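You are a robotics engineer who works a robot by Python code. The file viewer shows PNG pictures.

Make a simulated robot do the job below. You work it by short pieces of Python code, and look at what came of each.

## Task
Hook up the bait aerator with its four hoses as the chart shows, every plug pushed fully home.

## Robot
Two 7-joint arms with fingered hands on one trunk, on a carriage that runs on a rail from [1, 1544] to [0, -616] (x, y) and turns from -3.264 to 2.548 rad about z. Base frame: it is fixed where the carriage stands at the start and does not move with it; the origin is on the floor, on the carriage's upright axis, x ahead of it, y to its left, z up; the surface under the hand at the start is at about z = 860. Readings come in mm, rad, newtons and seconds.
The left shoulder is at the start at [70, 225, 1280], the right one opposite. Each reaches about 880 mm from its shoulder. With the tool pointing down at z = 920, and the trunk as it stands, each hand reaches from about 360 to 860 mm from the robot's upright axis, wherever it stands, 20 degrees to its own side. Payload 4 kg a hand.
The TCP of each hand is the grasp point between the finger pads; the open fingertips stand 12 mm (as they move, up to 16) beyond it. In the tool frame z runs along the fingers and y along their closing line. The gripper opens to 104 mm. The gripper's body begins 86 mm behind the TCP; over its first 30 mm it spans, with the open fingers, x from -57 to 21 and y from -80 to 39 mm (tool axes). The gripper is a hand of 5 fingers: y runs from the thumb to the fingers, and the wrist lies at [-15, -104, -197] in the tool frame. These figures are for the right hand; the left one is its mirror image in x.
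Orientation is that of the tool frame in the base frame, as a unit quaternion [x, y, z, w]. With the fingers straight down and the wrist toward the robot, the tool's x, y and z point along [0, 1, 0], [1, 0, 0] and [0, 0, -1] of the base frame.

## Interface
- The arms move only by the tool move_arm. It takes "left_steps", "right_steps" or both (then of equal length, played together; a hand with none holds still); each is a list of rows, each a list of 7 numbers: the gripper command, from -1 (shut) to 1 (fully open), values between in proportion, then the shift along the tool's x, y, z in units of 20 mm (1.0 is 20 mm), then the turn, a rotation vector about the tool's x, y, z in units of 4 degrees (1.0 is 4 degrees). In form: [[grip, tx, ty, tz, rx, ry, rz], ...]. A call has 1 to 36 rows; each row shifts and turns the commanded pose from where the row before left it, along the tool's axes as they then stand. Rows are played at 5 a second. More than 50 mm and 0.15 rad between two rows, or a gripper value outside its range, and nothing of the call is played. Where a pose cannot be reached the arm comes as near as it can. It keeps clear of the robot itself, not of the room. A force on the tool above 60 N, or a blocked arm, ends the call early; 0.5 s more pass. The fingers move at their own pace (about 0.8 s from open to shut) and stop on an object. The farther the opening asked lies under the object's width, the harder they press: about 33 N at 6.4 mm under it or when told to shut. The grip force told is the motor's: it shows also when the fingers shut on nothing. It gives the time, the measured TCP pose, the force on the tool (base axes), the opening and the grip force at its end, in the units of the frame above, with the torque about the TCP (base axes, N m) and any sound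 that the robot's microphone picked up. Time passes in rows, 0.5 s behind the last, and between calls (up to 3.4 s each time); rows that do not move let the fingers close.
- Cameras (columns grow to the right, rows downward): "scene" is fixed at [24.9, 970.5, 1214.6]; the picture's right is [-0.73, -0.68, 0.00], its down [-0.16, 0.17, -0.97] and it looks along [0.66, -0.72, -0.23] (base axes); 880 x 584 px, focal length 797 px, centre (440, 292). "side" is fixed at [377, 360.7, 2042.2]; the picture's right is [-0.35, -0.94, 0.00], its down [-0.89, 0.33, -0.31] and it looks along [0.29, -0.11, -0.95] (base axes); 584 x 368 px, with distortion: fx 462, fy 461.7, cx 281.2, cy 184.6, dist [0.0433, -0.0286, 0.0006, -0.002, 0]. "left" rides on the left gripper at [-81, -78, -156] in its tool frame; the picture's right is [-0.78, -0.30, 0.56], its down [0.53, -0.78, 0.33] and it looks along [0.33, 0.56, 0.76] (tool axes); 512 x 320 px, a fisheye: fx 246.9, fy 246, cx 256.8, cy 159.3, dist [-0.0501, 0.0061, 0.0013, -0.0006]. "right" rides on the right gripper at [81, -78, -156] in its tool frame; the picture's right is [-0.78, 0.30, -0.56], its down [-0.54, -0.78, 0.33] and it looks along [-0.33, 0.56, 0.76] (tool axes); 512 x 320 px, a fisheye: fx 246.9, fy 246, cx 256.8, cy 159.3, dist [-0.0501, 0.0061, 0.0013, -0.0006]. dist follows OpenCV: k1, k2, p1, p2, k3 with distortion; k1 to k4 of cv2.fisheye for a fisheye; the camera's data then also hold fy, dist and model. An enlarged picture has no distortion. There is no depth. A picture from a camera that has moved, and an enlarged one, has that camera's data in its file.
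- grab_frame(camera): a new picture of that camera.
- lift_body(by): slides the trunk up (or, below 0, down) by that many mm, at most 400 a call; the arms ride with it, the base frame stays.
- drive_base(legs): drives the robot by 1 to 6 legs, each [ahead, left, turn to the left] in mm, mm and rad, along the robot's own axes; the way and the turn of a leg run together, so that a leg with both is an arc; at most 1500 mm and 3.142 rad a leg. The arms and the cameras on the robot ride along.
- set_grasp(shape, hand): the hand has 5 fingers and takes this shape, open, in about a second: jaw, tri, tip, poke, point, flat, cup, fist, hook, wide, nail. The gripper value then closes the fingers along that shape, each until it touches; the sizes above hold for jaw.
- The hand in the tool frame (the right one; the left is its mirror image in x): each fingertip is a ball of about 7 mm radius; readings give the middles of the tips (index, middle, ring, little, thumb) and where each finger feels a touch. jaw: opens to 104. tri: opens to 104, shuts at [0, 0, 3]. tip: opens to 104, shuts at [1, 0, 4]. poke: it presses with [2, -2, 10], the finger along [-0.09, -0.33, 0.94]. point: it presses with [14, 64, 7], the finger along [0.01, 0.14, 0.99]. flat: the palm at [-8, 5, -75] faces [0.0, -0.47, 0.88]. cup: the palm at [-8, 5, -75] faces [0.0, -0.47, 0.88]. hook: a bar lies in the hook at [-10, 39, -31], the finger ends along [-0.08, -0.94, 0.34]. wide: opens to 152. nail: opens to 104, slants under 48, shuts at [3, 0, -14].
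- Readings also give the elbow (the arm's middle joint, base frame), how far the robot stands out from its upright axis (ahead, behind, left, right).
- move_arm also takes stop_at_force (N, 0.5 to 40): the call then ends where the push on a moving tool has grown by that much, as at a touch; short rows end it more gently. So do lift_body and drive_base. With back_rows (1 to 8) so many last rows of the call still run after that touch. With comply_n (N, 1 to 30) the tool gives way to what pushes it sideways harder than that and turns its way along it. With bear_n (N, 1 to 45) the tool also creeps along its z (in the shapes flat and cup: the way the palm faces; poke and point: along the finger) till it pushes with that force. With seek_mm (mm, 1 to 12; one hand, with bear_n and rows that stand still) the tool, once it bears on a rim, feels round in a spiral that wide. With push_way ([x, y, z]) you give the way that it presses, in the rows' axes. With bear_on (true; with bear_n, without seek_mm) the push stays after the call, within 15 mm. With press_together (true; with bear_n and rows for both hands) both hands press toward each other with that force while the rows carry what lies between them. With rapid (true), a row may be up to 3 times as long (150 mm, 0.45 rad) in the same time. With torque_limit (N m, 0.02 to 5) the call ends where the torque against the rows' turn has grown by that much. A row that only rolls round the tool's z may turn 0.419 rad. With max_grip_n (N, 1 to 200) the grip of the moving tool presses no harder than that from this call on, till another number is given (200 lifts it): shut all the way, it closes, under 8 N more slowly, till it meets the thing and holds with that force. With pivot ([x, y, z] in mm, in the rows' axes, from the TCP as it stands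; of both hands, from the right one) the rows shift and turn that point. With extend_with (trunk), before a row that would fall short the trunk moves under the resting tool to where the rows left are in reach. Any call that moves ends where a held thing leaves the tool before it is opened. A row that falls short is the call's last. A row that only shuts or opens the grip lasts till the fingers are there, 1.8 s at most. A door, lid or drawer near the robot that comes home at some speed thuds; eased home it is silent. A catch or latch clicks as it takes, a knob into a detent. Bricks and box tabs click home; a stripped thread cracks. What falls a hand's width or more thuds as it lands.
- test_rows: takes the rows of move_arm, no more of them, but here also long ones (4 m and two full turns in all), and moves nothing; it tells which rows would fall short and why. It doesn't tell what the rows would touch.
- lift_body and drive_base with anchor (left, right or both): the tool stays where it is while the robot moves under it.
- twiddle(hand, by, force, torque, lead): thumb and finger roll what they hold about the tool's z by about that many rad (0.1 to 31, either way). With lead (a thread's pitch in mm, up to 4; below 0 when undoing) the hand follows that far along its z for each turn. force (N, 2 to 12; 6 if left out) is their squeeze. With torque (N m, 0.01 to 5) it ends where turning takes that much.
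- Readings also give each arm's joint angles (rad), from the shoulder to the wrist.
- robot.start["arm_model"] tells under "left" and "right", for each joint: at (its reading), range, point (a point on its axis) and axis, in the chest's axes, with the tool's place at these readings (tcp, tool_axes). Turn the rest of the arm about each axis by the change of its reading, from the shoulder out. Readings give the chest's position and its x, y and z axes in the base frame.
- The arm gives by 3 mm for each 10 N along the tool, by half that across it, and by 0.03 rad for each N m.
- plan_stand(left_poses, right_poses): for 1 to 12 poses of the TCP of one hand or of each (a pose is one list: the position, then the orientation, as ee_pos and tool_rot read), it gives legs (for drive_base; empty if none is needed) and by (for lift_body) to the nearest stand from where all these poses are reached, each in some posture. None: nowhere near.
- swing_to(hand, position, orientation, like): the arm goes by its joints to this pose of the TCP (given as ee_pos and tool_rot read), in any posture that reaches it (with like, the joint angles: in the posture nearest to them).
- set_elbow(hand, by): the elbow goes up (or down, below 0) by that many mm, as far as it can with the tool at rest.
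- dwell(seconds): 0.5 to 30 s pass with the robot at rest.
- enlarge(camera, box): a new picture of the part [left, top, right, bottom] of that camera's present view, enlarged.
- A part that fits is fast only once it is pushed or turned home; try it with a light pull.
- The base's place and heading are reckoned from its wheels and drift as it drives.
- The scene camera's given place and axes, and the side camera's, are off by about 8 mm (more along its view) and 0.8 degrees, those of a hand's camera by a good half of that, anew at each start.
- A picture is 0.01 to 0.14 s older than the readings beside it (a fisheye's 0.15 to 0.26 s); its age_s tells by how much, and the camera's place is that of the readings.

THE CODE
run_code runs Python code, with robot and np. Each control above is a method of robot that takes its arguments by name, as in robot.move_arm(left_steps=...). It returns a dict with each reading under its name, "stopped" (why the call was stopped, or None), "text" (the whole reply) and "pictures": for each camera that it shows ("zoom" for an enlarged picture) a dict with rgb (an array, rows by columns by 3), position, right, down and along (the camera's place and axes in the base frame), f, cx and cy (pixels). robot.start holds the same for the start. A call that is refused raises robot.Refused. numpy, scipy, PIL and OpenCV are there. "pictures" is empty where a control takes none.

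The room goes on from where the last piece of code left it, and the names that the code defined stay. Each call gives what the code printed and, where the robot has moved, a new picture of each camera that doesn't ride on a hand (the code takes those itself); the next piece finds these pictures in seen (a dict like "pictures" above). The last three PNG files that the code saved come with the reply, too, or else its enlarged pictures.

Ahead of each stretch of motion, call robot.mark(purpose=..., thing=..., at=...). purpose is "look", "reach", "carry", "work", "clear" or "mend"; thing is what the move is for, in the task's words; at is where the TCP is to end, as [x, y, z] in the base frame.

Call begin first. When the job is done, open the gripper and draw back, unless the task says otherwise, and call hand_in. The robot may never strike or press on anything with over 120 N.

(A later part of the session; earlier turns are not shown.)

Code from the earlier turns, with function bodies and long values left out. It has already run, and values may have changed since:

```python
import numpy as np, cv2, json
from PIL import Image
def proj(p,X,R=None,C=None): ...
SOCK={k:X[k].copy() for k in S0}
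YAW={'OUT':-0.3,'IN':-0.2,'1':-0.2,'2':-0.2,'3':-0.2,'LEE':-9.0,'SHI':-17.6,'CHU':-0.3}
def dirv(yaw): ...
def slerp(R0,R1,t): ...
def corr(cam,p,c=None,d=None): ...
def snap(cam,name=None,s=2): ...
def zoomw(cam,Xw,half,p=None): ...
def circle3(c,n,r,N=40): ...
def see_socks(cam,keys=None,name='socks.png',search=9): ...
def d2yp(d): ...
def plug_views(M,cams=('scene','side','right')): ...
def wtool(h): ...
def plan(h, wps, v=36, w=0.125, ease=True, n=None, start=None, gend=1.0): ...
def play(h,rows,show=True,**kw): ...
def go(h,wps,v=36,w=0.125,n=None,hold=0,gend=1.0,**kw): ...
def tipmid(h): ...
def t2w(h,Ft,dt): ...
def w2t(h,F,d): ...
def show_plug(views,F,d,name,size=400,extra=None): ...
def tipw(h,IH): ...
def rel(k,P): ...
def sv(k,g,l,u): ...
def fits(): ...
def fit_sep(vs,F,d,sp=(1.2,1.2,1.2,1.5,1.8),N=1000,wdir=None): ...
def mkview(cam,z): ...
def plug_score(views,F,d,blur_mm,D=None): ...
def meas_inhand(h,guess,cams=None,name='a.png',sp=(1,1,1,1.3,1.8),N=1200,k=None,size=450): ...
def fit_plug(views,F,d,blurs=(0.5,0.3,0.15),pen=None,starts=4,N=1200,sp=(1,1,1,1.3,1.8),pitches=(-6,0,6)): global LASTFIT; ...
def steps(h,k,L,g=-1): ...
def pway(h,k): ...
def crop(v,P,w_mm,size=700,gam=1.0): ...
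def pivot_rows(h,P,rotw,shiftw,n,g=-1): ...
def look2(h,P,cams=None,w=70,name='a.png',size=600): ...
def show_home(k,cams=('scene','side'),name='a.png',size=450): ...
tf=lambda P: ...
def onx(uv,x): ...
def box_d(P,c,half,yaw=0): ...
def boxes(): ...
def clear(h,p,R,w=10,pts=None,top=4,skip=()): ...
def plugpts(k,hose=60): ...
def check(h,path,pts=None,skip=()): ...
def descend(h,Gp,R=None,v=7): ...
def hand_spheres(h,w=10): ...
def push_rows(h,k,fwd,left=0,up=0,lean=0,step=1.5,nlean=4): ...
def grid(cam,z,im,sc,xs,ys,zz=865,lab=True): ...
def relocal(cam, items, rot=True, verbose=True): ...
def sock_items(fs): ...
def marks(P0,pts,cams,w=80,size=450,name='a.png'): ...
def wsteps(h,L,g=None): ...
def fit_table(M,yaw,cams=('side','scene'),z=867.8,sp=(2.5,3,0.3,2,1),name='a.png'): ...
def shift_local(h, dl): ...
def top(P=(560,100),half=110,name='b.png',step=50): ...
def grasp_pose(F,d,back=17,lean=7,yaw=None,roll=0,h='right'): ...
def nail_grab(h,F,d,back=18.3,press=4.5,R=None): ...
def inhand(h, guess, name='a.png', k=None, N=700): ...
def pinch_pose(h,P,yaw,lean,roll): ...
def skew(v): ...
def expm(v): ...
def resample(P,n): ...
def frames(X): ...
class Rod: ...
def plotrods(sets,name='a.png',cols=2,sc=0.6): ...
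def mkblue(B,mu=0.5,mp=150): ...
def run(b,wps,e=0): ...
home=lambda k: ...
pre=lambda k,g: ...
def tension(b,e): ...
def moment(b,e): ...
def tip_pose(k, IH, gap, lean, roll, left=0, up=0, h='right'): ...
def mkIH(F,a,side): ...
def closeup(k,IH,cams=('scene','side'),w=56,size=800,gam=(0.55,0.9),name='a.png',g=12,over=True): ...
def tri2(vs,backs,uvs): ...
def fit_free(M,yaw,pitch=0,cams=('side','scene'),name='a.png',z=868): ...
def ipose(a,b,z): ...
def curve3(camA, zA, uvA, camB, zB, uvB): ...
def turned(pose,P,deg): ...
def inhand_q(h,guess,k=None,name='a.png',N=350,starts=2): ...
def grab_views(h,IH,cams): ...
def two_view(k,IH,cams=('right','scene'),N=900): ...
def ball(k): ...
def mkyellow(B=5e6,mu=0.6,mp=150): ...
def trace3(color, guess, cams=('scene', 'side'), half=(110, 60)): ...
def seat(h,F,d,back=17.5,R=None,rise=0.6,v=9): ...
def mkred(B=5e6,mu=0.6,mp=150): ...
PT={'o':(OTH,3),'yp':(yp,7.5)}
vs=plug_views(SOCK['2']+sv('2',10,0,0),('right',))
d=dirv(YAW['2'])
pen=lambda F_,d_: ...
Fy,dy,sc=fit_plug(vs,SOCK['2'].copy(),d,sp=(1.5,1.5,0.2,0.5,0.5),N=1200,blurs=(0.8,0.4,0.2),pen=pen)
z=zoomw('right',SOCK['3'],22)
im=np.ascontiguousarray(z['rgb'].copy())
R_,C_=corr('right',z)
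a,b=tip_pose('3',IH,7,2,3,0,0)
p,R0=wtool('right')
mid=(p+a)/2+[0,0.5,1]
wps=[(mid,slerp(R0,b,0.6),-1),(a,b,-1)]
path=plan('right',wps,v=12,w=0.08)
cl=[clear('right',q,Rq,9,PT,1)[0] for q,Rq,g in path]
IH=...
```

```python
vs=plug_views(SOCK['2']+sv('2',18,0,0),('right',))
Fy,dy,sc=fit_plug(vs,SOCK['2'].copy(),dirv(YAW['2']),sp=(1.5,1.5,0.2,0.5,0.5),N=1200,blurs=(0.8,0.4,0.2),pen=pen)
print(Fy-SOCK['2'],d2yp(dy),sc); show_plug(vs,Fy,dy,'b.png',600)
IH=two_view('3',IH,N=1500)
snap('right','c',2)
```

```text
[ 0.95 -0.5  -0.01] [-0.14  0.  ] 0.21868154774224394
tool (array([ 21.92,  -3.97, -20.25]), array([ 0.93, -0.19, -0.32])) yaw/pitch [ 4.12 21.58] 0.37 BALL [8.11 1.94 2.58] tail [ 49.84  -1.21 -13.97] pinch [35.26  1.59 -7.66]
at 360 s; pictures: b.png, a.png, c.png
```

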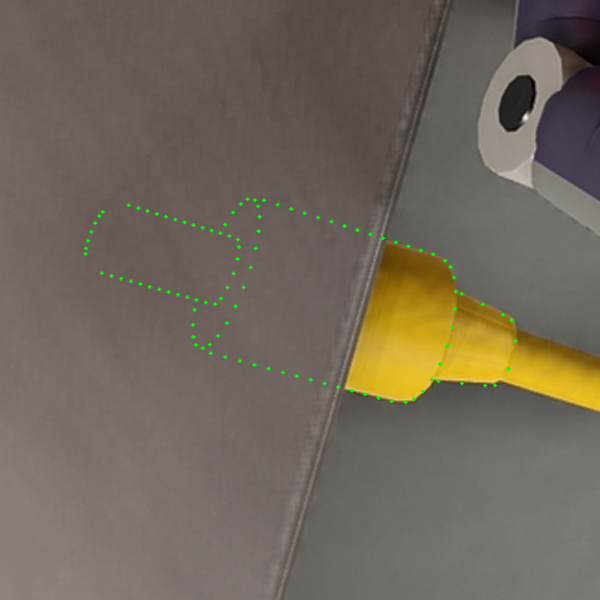

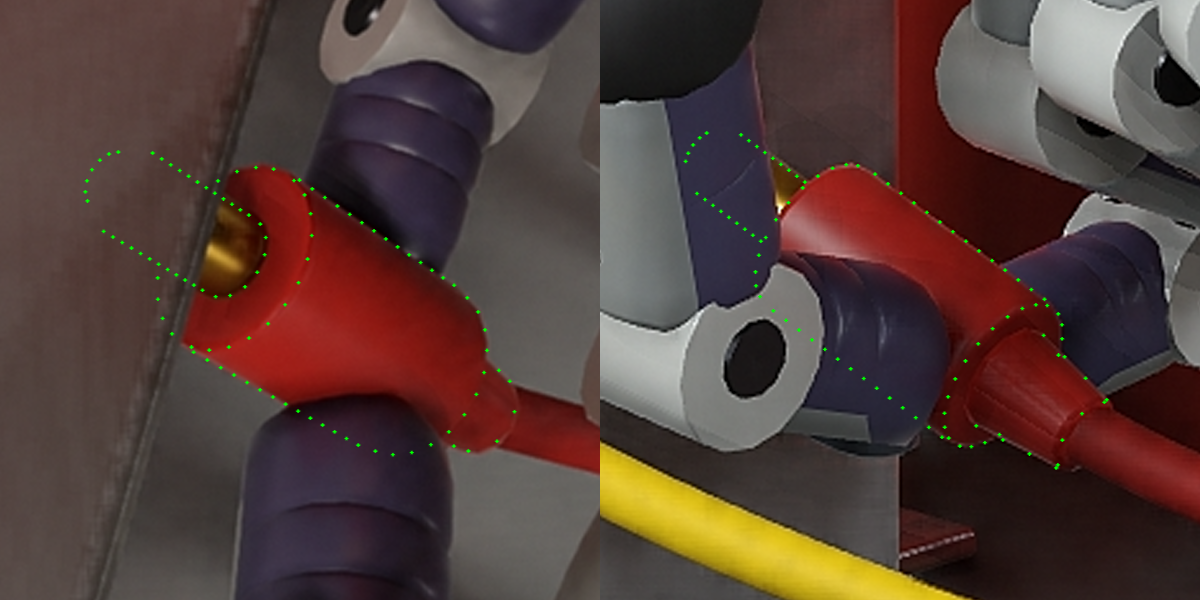

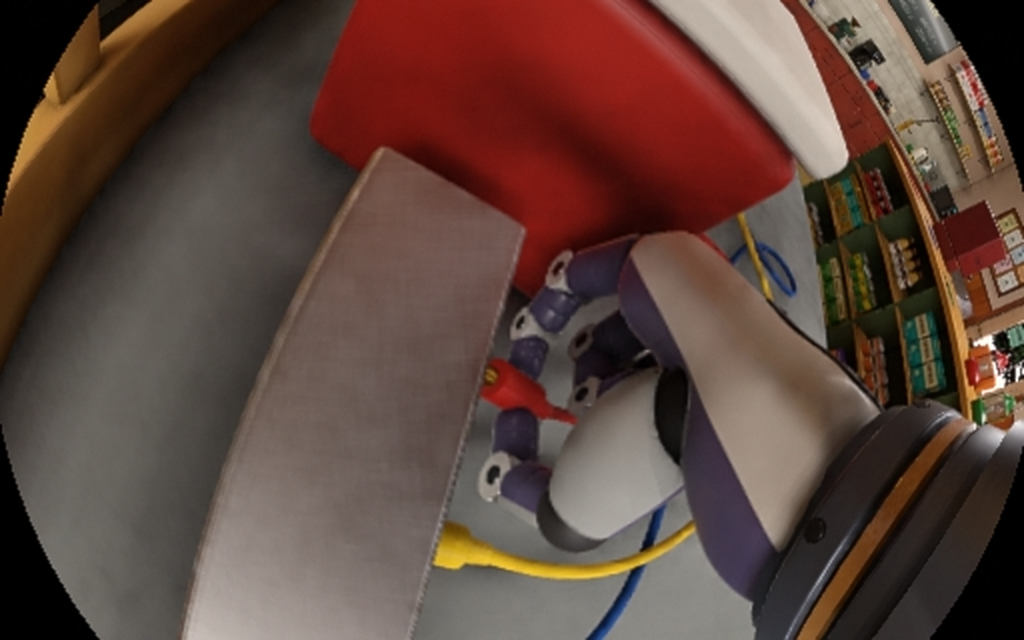

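```python
shift_local('right',np.array([0.7,-0.4,0]))
IH=(np.array([21.75,-4.2,-20.4]),np.array([0.925,-0.2,-0.33])/np.linalg.norm([0.925,-0.2,-0.33]))
b0=ball('3'); print(b0)
robot.mark(purpose='work',thing='push the red plug home in outlet 3',at=[float(x) for x in wtool('right')[0]+sv('3',-21,0,8)])
L=[(1.6,-b0[1]*0.55,-(b0[2]+0.4)*0.55),(1.6,-b0[1]*0.45,-(b0[2]+0.4)*0.45)]
rem=b0[0]-3.2+1.0
L+=[(rem/4,0,0)]*4
r=play('right',steps('right','3',L)+[[-1,0,0,0,0,0,0]]*2,stop_at_force=4,max_grip_n=19)
print(ball('3'))
IH2=two_view('3',IH,N=1500)
```

```text
[9.   2.68 2.81]
t 361.6 stopped stopped in row 7 (right hand): the force on the tool changed by as much as was asked; the commanded pose now lies on the row's line, as far along as the tool got base [0.7, 552.9, 0.459] chest z 1280.0
  right [766.3, 232.9, 883.0] [0.998, -0.058, 0.021, -0.023] F [-0.9, -0.1, 0.0] T [0.02, -0.02, 0.01] w 7.4 gf 18.7 q [1.025, 0.864, -1.131, 0.768, 0.77, -1.574, 2.082]
  extra {'right_touch': [[4.7, 7.1, -13.8], None, None, None, [4.9, -7.5, -14.6]], "right joints allow a turn about the tool's z of": [0.349, -1.745], 'stopped in row 7 (right hand)': "the force on the tool changed by as much as was asked; the commanded pose now lies on the row's line, as far along as the tool got"}
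  world [762.25 237.05 883.  ] tips [[4.1, 10.3, -13.2], [5.1, -12.2, -15.6]]
[ 3.49  0.79 -1.49]
tool (array([ 23.84,   0.8 , -20.57]), array([ 0.94,  0.07, -0.32])) yaw/pitch [-12.07  20.67] 0.33 BALL [ 2.07 -7.4  -1.72] tail [ 43.28   1.26 -17.61] pinch [ 30.78  -1.09 -12.43]
at 362 s; pictures: scene, side, a.png
```

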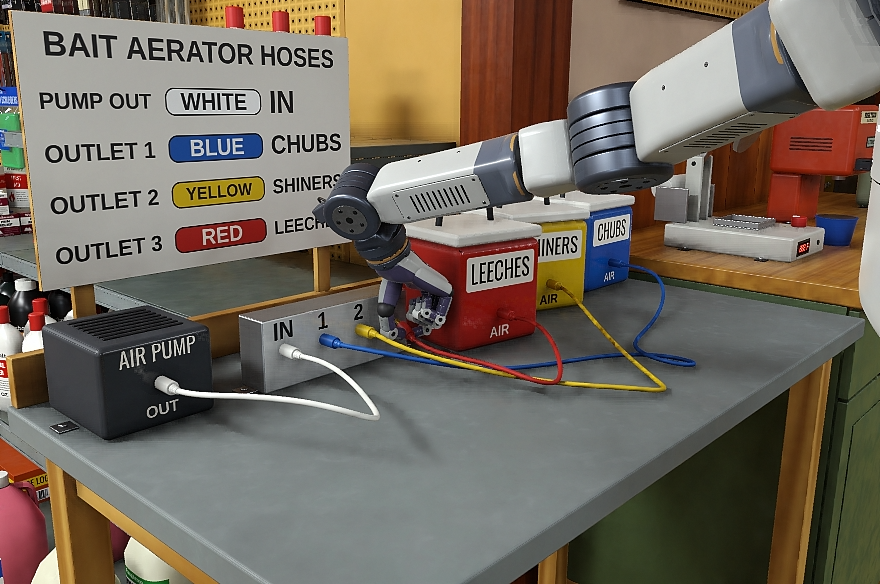

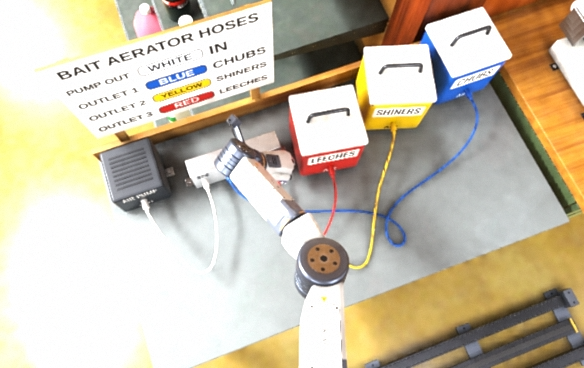

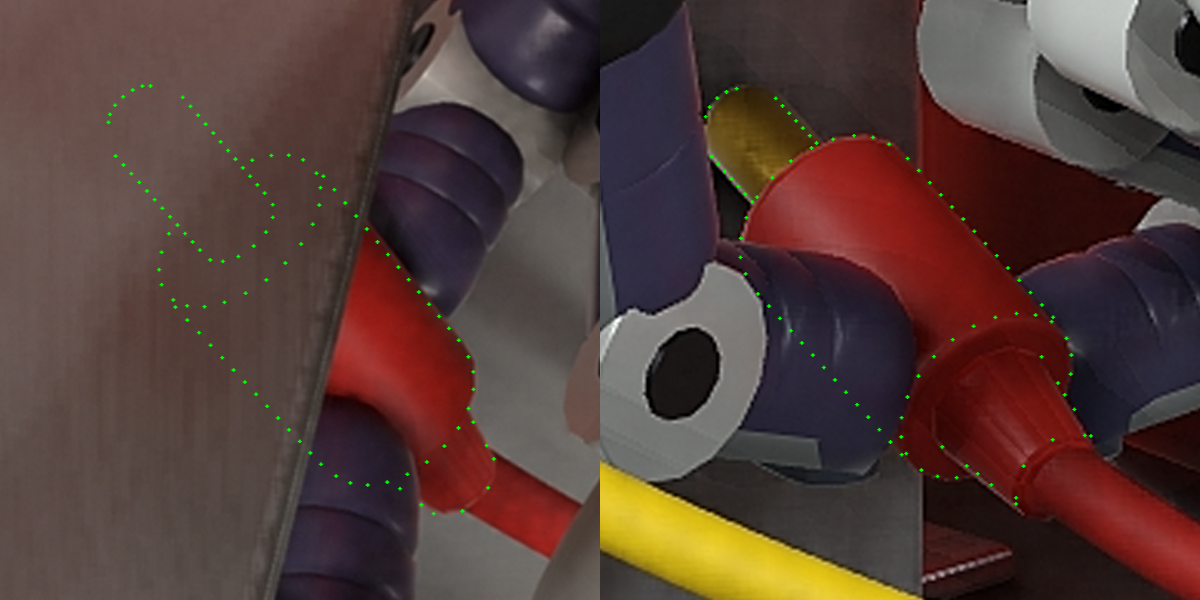

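```python
vs=plug_views(SOCK['2']+sv('2',22,0,0),('right',))
Fy,dy,sc=fit_plug(vs,SOCK['2'].copy(),dirv(YAW['2']),sp=(1.5,1.5,0.2,0.5,0.5),N=1200,blurs=(0.8,0.4,0.2),pen=pen)
print('yellow',Fy-SOCK['2'],d2yp(dy),sc); show_plug(vs,Fy,dy,'c.png',600)
for i in range(2): IH2=two_view('3',IH2,N=1500)
F,d=t2w('right',*IH2)
vs=grab_views('right',IH2,('scene',))
for g in (2.0,3.5):
    pn=lambda F_,d_:0.05*(rel('3',F_+11*d_)[0]-g)**2
    F3,d3,sc=fit_plug(vs,F,d,(0.5,0.3,0.15),N=1500,sp=(1,1,1,1.3,1.8),starts=3,pen=pn)
    print(g,d2yp(d3),round(sc,3),rel('3',F3+11*d3),rel('3',F3-34*d3))
closeup('3',IH2,cams=('scene',),name='b.png',g=10,w=60,size=1000)
print(robot.dwell.__doc__ if 0 else '')
```

```text
yellow [ 0.63 -1.29 -0.02] [-0.25 -0.05] 0.1886126550065171
tool (array([ 23.36,  -0.19, -20.85]), array([ 0.94,  0.  , -0.35])) yaw/pitch [-8.07 22.54] 0.31 BALL [ 2.46 -5.65 -1.07] tail [ 43.63   0.04 -18.32] pinch [ 30.78  -1.09 -12.43]
tool (array([ 23.29,  -0.16, -20.74]), array([ 0.94,  0.01, -0.34])) yaw/pitch [-8.18 22.38] 0.31 BALL [ 2.52 -5.69 -1.22] tail [ 43.73   0.09 -18.35] pinch [ 30.78  -1.09 -12.43]
2.0 [-8.35 22.42] 0.465 [ 2.   -6.19 -1.48] [ 43.18  -0.29 -18.63]
3.5 [-8.88 21.84] 0.468 [ 3.49 -4.81 -0.96] [ 44.78   1.5  -17.7 ]
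at 363 s; pictures: c.png, a.png, b.png
```

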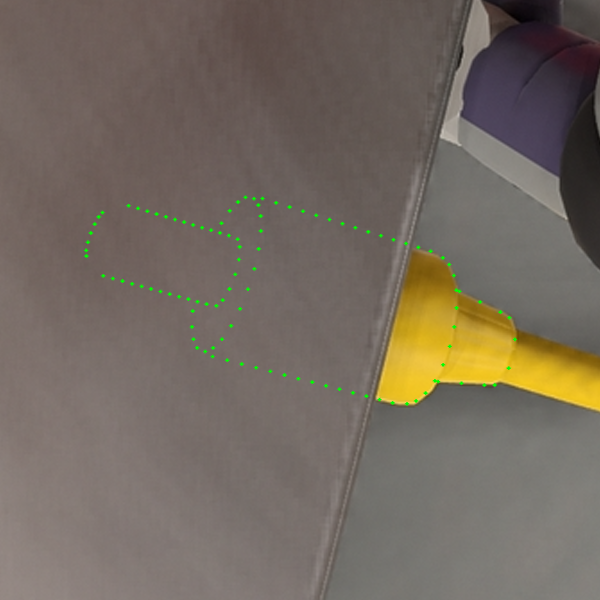

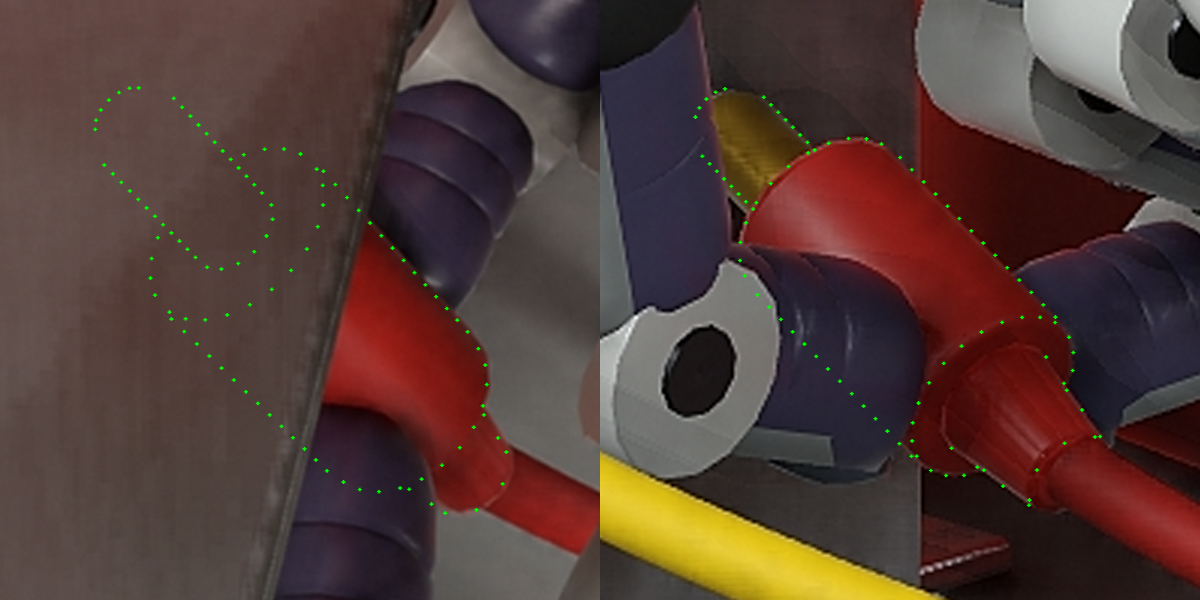

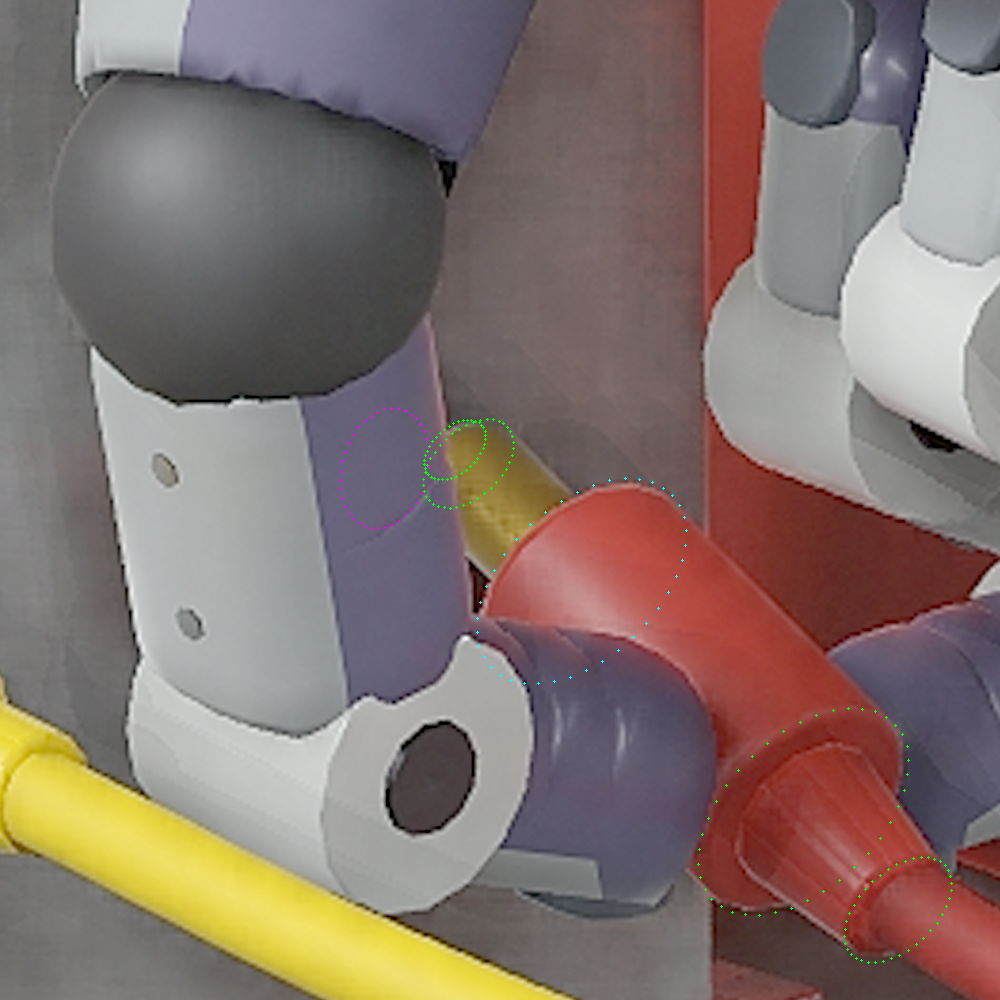

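```python
shift_local('right',np.array([0.63,-1.2,0]))
IH=IH2; print(ball('3'))
robot.mark(purpose='mend',thing='re-aim the red plug at outlet 3',at=[float(x) for x in wtool('right')[0]+sv('3',1,2,0.8)])
r=play('right',steps('right','3',[(-1.0,0.8,0.4),(0,1.2,0.4)])+[[-1,0,0,0,0,0,0]]*3,max_grip_n=18)
for i in range(2): IH=two_view('3',IH,N=1500)
vs=plug_views(SOCK['2']+sv('2',22,0,0),('right',))
Fy,dy,sc=fit_plug(vs,SOCK['2'].copy(),dirv(YAW['2']),sp=(1.5,1.5,0.2,0.5,0.5),N=1200,blurs=(0.8,0.4,0.2),pen=pen)
print('yellow',Fy-SOCK['2'],d2yp(dy),sc)
closeup('3',IH,cams=('scene',),name='b.png',g=10,w=60,size=900)
```

```text
[ 3.15 -4.49 -1.22]
t 364.5 stopped None base [0.7, 552.9, 0.459] chest z 1280.0
  right [767.4, 234.5, 884.6] [0.998, -0.058, 0.021, -0.023] F [-1.0, -0.8, 0.2] T [0.0, -0.05, 0.01] w 7.5 gf 17.5 q [1.026, 0.862, -1.129, 0.77, 0.77, -1.58, 2.082]
  extra {'left_mean force': [0.31, 0.64, -0.03], 'right_mean force': [-0.14, 0.18, -0.21], 'right_touch': [[3.9, 6.5, -14.3], None, None, None, [2.5, -8.6, -15.3]], "right joints allow a turn about the tool's z of": [0.175, -1.745]}
  world [762.72 239.85 884.6 ] tips [[4.1, 10.3, -13.2], [2.8, -13.2, -14.5]]
tool (array([ 21.36,  -2.24, -20.5 ]), array([ 0.93, -0.08, -0.35])) yaw/pitch [-3.01 22.78] 0.26 BALL [3.68 0.32 0.24] tail [ 45.12   2.35 -17.18] pinch [ 31.38   2.36 -11.4 ]
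tool (array([ 20.3 ,  -2.76, -20.95]), array([ 0.93, -0.05, -0.35])) yaw/pitch [-4.39 23.06] 0.26 BALL [4.73 0.69 0.72] tail [ 46.02   3.72 -16.91] pinch [ 31.38   2.36 -11.4 ]
yellow [-0.95 -0.78 -0.01] [-0.16 -0.02] 0.19066990690529817
at 365 s; pictures: scene, side, a.png, b.png
```

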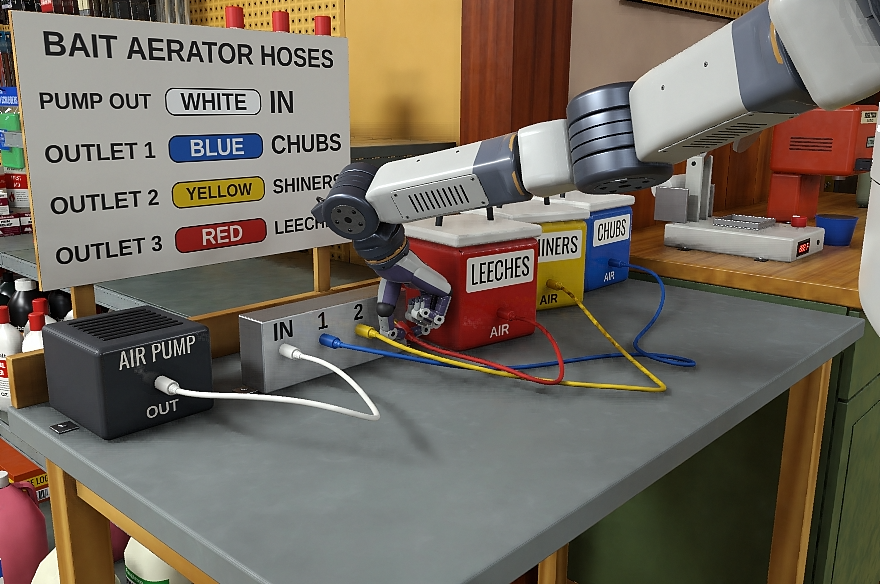

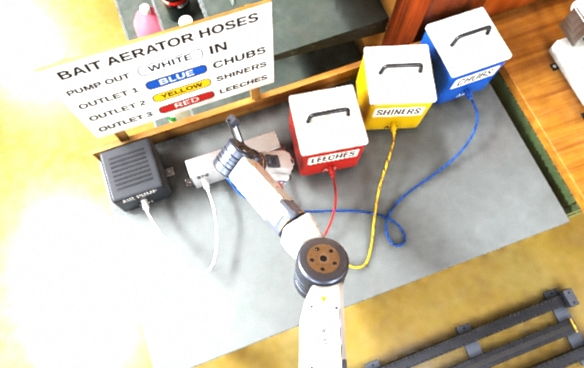

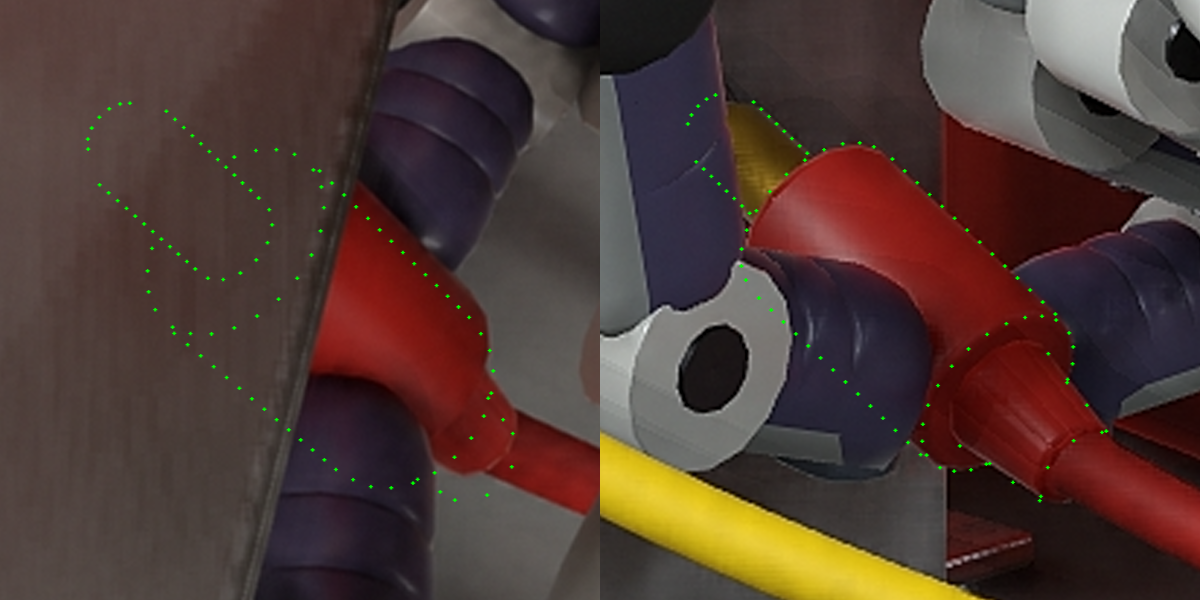

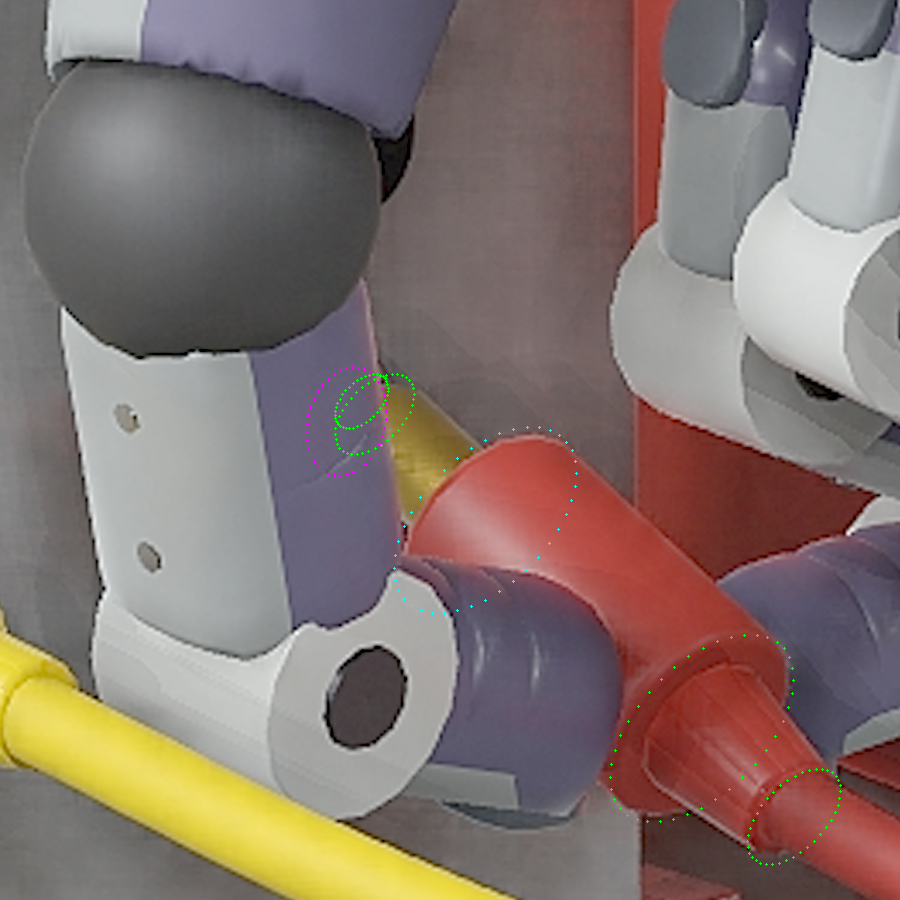

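```python
shift_local('right',np.array([-0.95,-0.78,0]))
vs=grab_views('right',IH,('right','scene'))
res=[]
for F0,d0 in [((22.8,-1.2,-20.7),(0.935,-0.06,-0.35)),((22,-1.5,-20.5),(0.935,-0.03,-0.35)),((23,-2,-20.7),(0.93,-0.1,-0.35))]:
    I=(np.array(F0,float),np.array(d0)/np.linalg.norm(d0)); F,d=t2w('right',*I)
    F2,d2,sc=fit_plug(vs,F,d,(0.8,0.5,0.3,0.15),N=1600,sp=(1,1,1,1.3,1.8),starts=3)
    print(d2yp(d2),round(sc,3),'ball',rel('3',F2+11*d2),'tail',rel('3',F2-34*d2)); res.append((sc,F2,d2))
    F3,d3,sc=fit_plug(vs[:1],F,d,(0.8,0.5,0.3,0.15),N=1600,sp=(1,1,1,1.3,1.8),starts=3,pen=lambda F_,d_:0.05*(rel('3',F_-34*d_)[2]+17.3)**2+0.01*(d2yp(d_)[1]-22.8)**2)
    print('   hand only',d2yp(d3),round(sc,3),'ball',rel('3',F3+11*d3),'tail',rel('3',F3-34*d3))
sc,F2,d2=max(res,key=lambda x:x[0]); show_plug(vs,F2,d2,'a.png',650); IH=w2t('right',F2,d2); print(IH,rel('3',tipmid('right')))
```

```text
[-4.71 21.95] 0.297 ball [ 2.87 -0.88 -0.31] tail [ 44.48   2.41 -17.13]
   hand only [-5.69 23.05] 0.167 ball [ 3.24 -1.4   0.24] tail [ 44.45   2.56 -17.38]
[-3.37 23.14] 0.29 ball [3.51 0.09 0.26] tail [ 44.83   2.38 -17.42]
   hand only [-4.83 22.82] 0.165 ball [ 3.5  -0.97  0.04] tail [ 44.84   2.37 -17.41]
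[-3.21 23.04] 0.289 ball [3.49 0.09 0.22] tail [ 44.84   2.26 -17.39]
   hand only [-3.18 23.14] 0.161 ball [3.52 0.02 0.31] tail [ 44.85   2.17 -17.37]
(array([ 21.35,  -0.54, -20.18]), array([ 0.94, -0.05, -0.34])) [ 30.43   3.14 -11.4 ]
at 365 s; pictures: a.png
```

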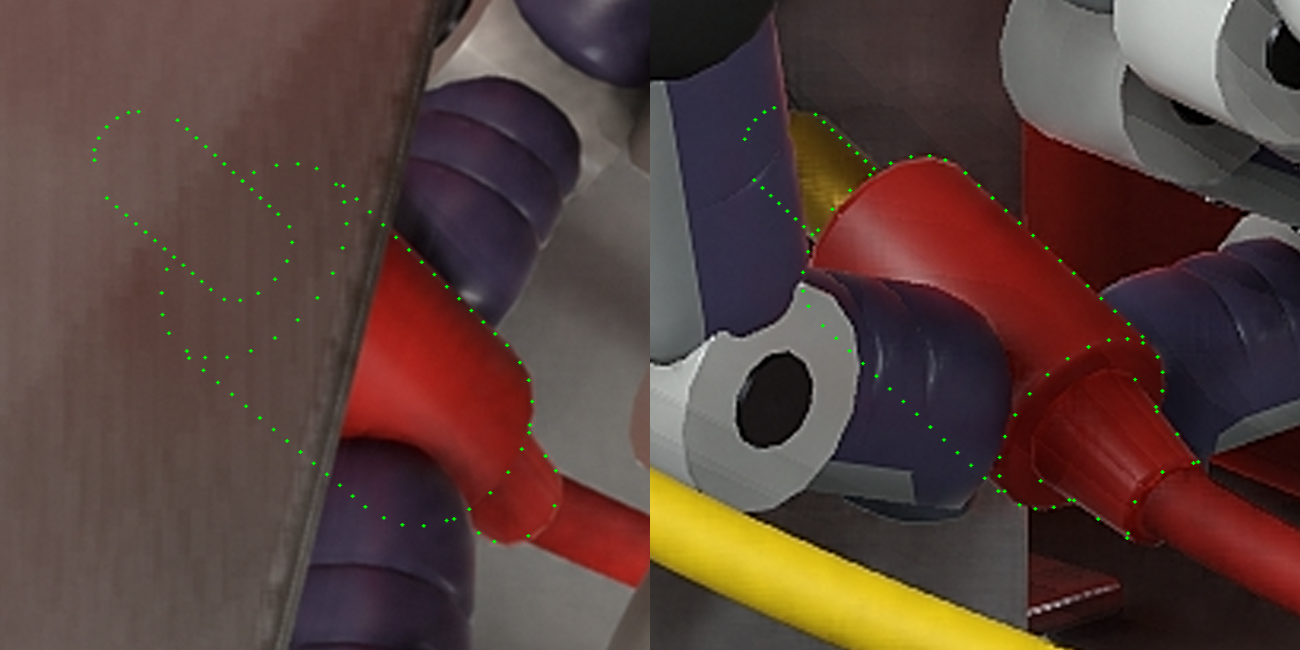

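```python
robot.mark(purpose='work',thing='push the red plug home in outlet 3',at=[float(x) for x in wtool('right')[0]+sv('3',-16,-1,11)])
r=play('right',steps('right','3',[(1.3,0.2,-0.1),(1.3,0,0.1),(1.3,-0.2,0.6)])+[[-1,0,0,0,0,0,0]]*3,stop_at_force=3.5)
print(ball('3'))
def refit(IH,k='3',name='a.png'):
    vs=plug_views(SOCK['2']+sv('2',22,0,0),('right',))
    Fy,dy,sc=fit_plug(vs,SOCK['2'].copy(),dirv(YAW['2']),sp=(1.5,1.5,0.2,0.5,0.5),N=1200,blurs=(0.8,0.4,0.2),pen=pen)
    print('yellow',Fy-SOCK['2'],round(sc,2))
    if np.linalg.norm(Fy-SOCK['2'])<2.5 and sc>0.1: shift_local('right',Fy-SOCK['2'])
    vs=grab_views('right',IH,('right','scene')); F,d=t2w('right',*IH); res=[]
    for i in range(3):
        F2,d2,sc=fit_plug(vs,F,d,(0.8,0.5,0.3,0.15),N=1600,sp=(1.3,1.3,1.3,2,3),starts=3); res.append((sc,F2,d2))
        print(d2yp(d2),round(sc,3),'ball',rel(k,F2+11*d2),'tail',rel(k,F2-34*d2))
    sc,F2,d2=max(res,key=lambda x:x[0]); show_plug(vs,F2,d2,name,650); IH=w2t('right',F2,d2); print(IH,'pinch',rel(k,tipmid('right'))); return IH
IH=refit(IH)
```

```text
t 366.0 stopped None base [0.7, 552.9, 0.459] chest z 1280.0
  right [770.1, 235.7, 885.2] [0.998, -0.058, 0.021, -0.022] F [-2.4, 0.0, -1.0] T [-0.02, -0.04, 0.02] w 7.5 gf 17.7 q [1.033, 0.853, -1.131, 0.752, 0.764, -1.576, 2.075]
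  extra {'left_mean force': [0.06, -0.04, -0.24], 'right_mean force': [-1.76, 0.22, -0.45], 'right_touch': [[2.8, 6.5, -13.2], None, None, None, [2.6, -9.0, -15.1]], "right joints allow a turn about the tool's z of": [0.175, -1.745]}
  world [766.37 241.82 885.2 ] tips [[4.6, 10.3, -14.2], [1.7, -13.2, -14.5]]
[0.17 0.38 0.29]
yellow [-0.33  1.41 -0.01] 0.18
[-1.83 21.26] 0.286 ball [0.98 1.1  0.02] tail [ 42.9    2.29 -16.29]
[-1.83 21.26] 0.286 ball [0.98 1.1  0.02] tail [ 42.9    2.29 -16.29]
[-1.83 21.26] 0.286 ball [0.98 1.1  0.02] tail [ 42.9    2.29 -16.29]
(array([ 19.95,  -2.01, -20.02]), array([ 0.94, -0.09, -0.32])) pinch [ 27.71   2.98 -10.32]
at 366 s; pictures: scene, side, a.png
```

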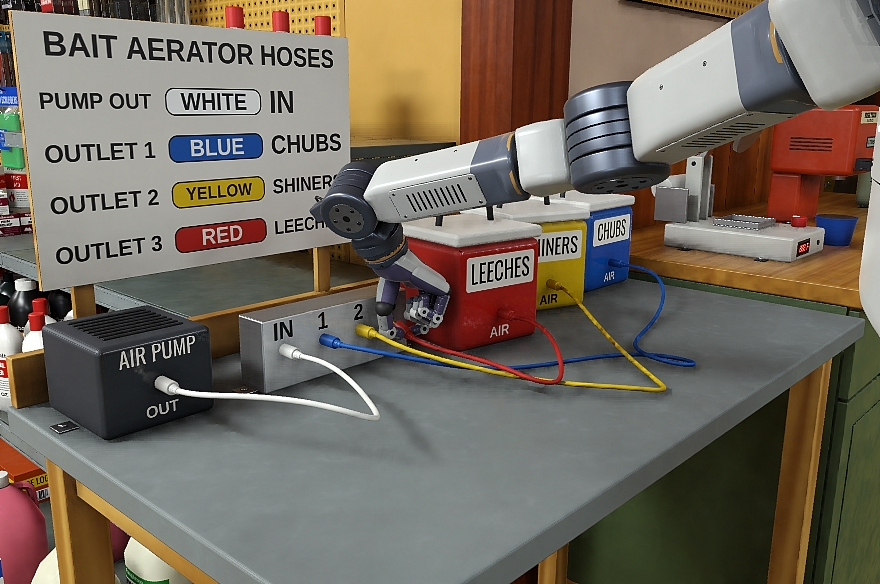

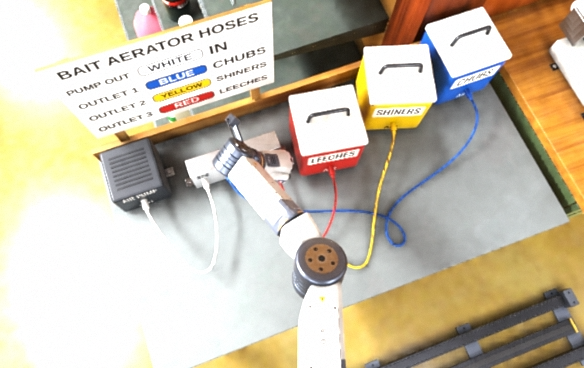

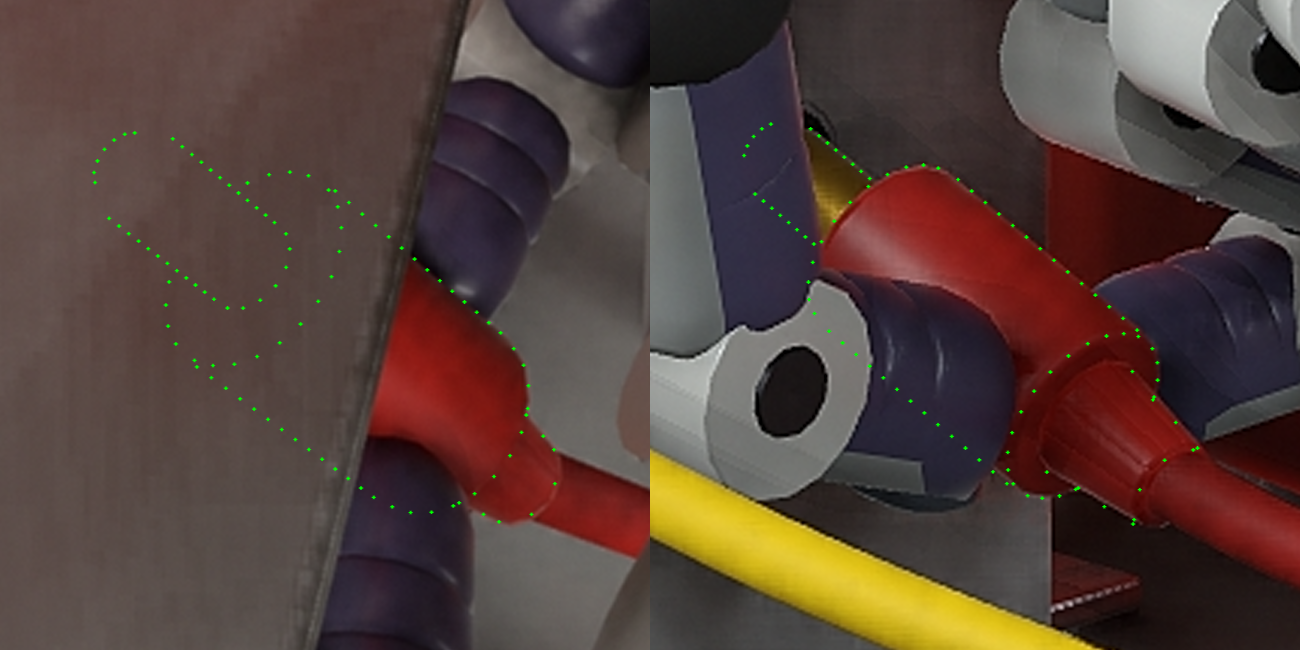

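```python
r=play('right',steps('right','3',[(0.9,-0.2,2.0),(0.9,-0.3,2.0),(1.0,-0.3,2.0),(1.0,-0.3,2.0),(1.2,-0.2,2.0)])+[[-1,0,0,0,0,0,0]]*2,stop_at_force=5)
P=tipmid('right'); B=SOCK['3']+sv('3',-2,0,0); d=(B-P)/np.linalg.norm(B-P); print(rel('3',P),np.linalg.norm(B-P))
IH=w2t('right',B-11*d,d)
IH=refit(IH)
```

```text
t 367.4 stopped stopped in row 4 (right hand): the force on the tool changed by as much as was asked; the commanded pose now lies on the row's line, as far along as the tool got base [0.7, 552.9, 0.459] chest z 1278.9
  right [770.1, 233.9, 887.1] [0.998, -0.058, 0.021, -0.022] F [-5.7, -0.4, -1.8] T [0.03, -0.02, -0.01] w 7.4 gf 18.0 q [1.037, 0.855, -1.127, 0.75, 0.763, -1.581, 2.07]
  extra {'right_touch': [[4.3, 5.8, -14.5], None, None, None, [2.0, -8.2, -14.7]], "right joints allow a turn about the tool's z of": [0.175, -1.745], 'stopped in row 4 (right hand)': "the force on the tool changed by as much as was asked; the commanded pose now lies on the row's line, as far along as the tool got"}
  world [766.7  238.61 887.1 ] tips [[4.6, 10.3, -14.2], [1.7, -13.2, -14.5]]
[27.71  1.18 -8.42] 30.897286039023133
yellow [ 0.87  0.23 -0.02] 0.19
[ 3.01 17.64] 0.245 ball [2.21 2.61 1.15] tail [ 45.03   0.2  -12.49]
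[ 3.01 17.64] 0.245 ball [2.21 2.61 1.15] tail [ 45.03   0.2  -12.49]
[ 3.01 17.64] 0.245 ball [2.21 2.61 1.15] tail [ 45.03   0.2  -12.49]
(array([ 19.06,  -4.57, -19.82]), array([ 0.95, -0.17, -0.26])) pinch [28.58  0.95 -8.42]
at 368 s; pictures: scene, side, a.png
```

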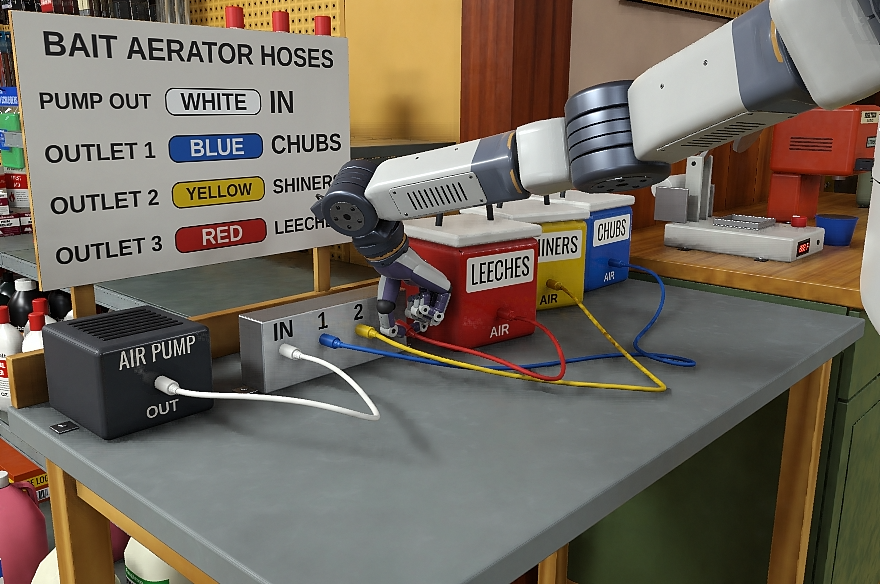

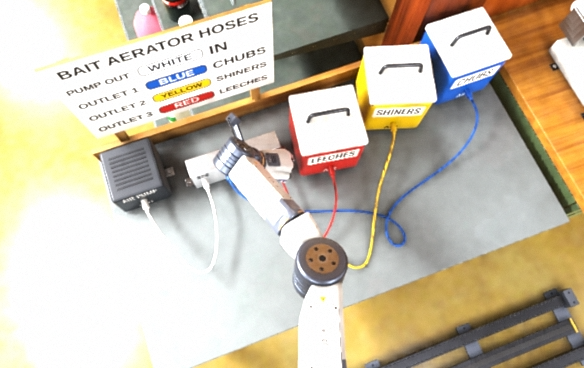

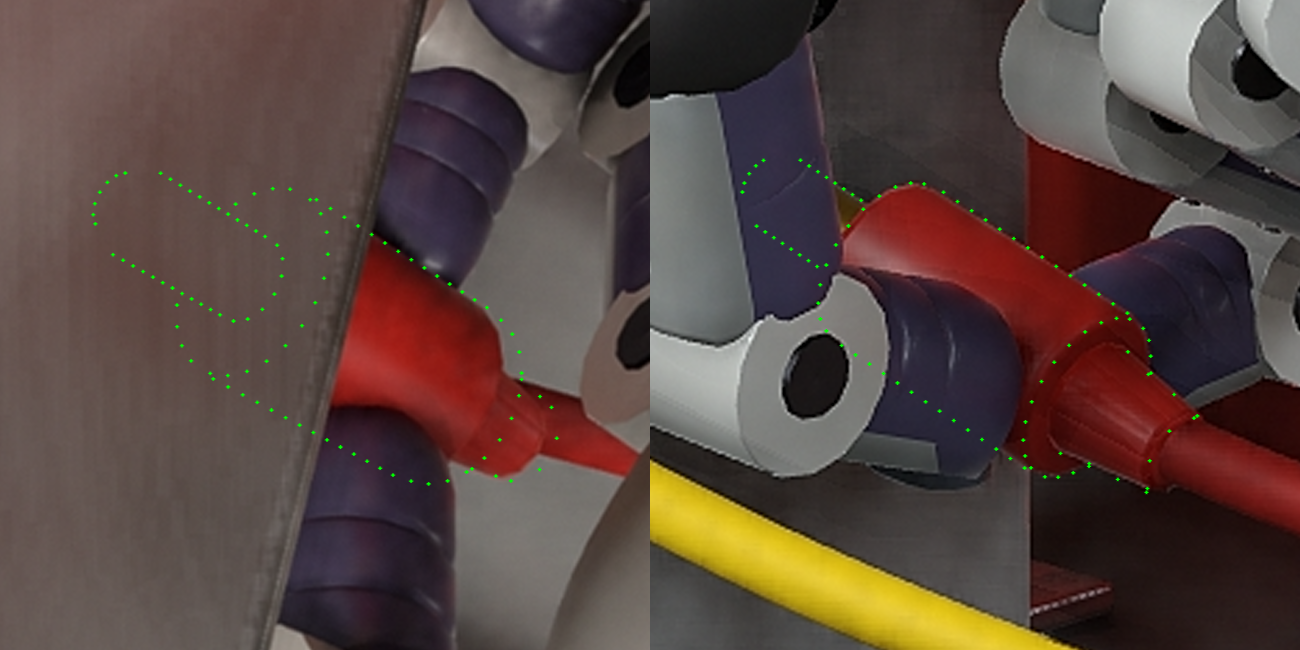

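```python
r=play('right',steps('right','3',[(-0.7,0,2.0),(-0.3,0,2.0),(0,0,2.0),(0.4,0,2.0),(0.8,0,0.4)])+[[-1,0,0,0,0,0,0]]*3,stop_at_force=5)
P=tipmid('right'); B=SOCK['3']+sv('3',-1,0,0); d=(B-P)/np.linalg.norm(B-P); print(rel('3',P),np.linalg.norm(B-P))
IH=w2t('right',B-11*d,d)
IH=refit(IH)
```

```text
t 369.4 stopped None base [0.7, 552.9, 0.459] chest z 1278.9
  right [771.7, 234.7, 893.6] [0.998, -0.057, 0.018, -0.024] F [-3.9, 0.5, -3.8] T [0.04, 0.02, 0.05] w 7.4 gf 18.4 q [1.045, 0.86, -1.124, 0.763, 0.761, -1.595, 2.065]
  extra {'left_mean force': [-0.2, 0.05, 0.06], 'right_mean force': [-3.52, 0.44, -2.95], 'right_touch': [[3.3, 6.0, -13.4], None, None, None, [2.2, -9.2, -13.8]], "right joints allow a turn about the tool's z of": [0.175, -1.745]}
  world [767.43 239.18 893.6 ] tips [[2.8, 10.0, -13.4], [1.7, -13.2, -14.5]]
[27.76  1.97 -2.35] 28.92296490130893
yellow [0.69 0.33 0.  ] 0.19
[-6.35  0.24] 0.271 ball [-0.77 -1.67 -0.9 ] tail [43.97  3.15 -1.09]
[-6.35  0.24] 0.271 ball [-0.77 -1.67 -0.9 ] tail [43.97  3.15 -1.09]
[-6.35  0.24] 0.271 ball [-0.77 -1.67 -0.9 ] tail [43.97  3.15 -1.09]
(array([ 20.69,  -1.56, -14.75]), array([ 1.  , -0.  ,  0.03])) pinch [28.44  1.64 -2.35]
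at 369 s; pictures: scene, side, a.png
```

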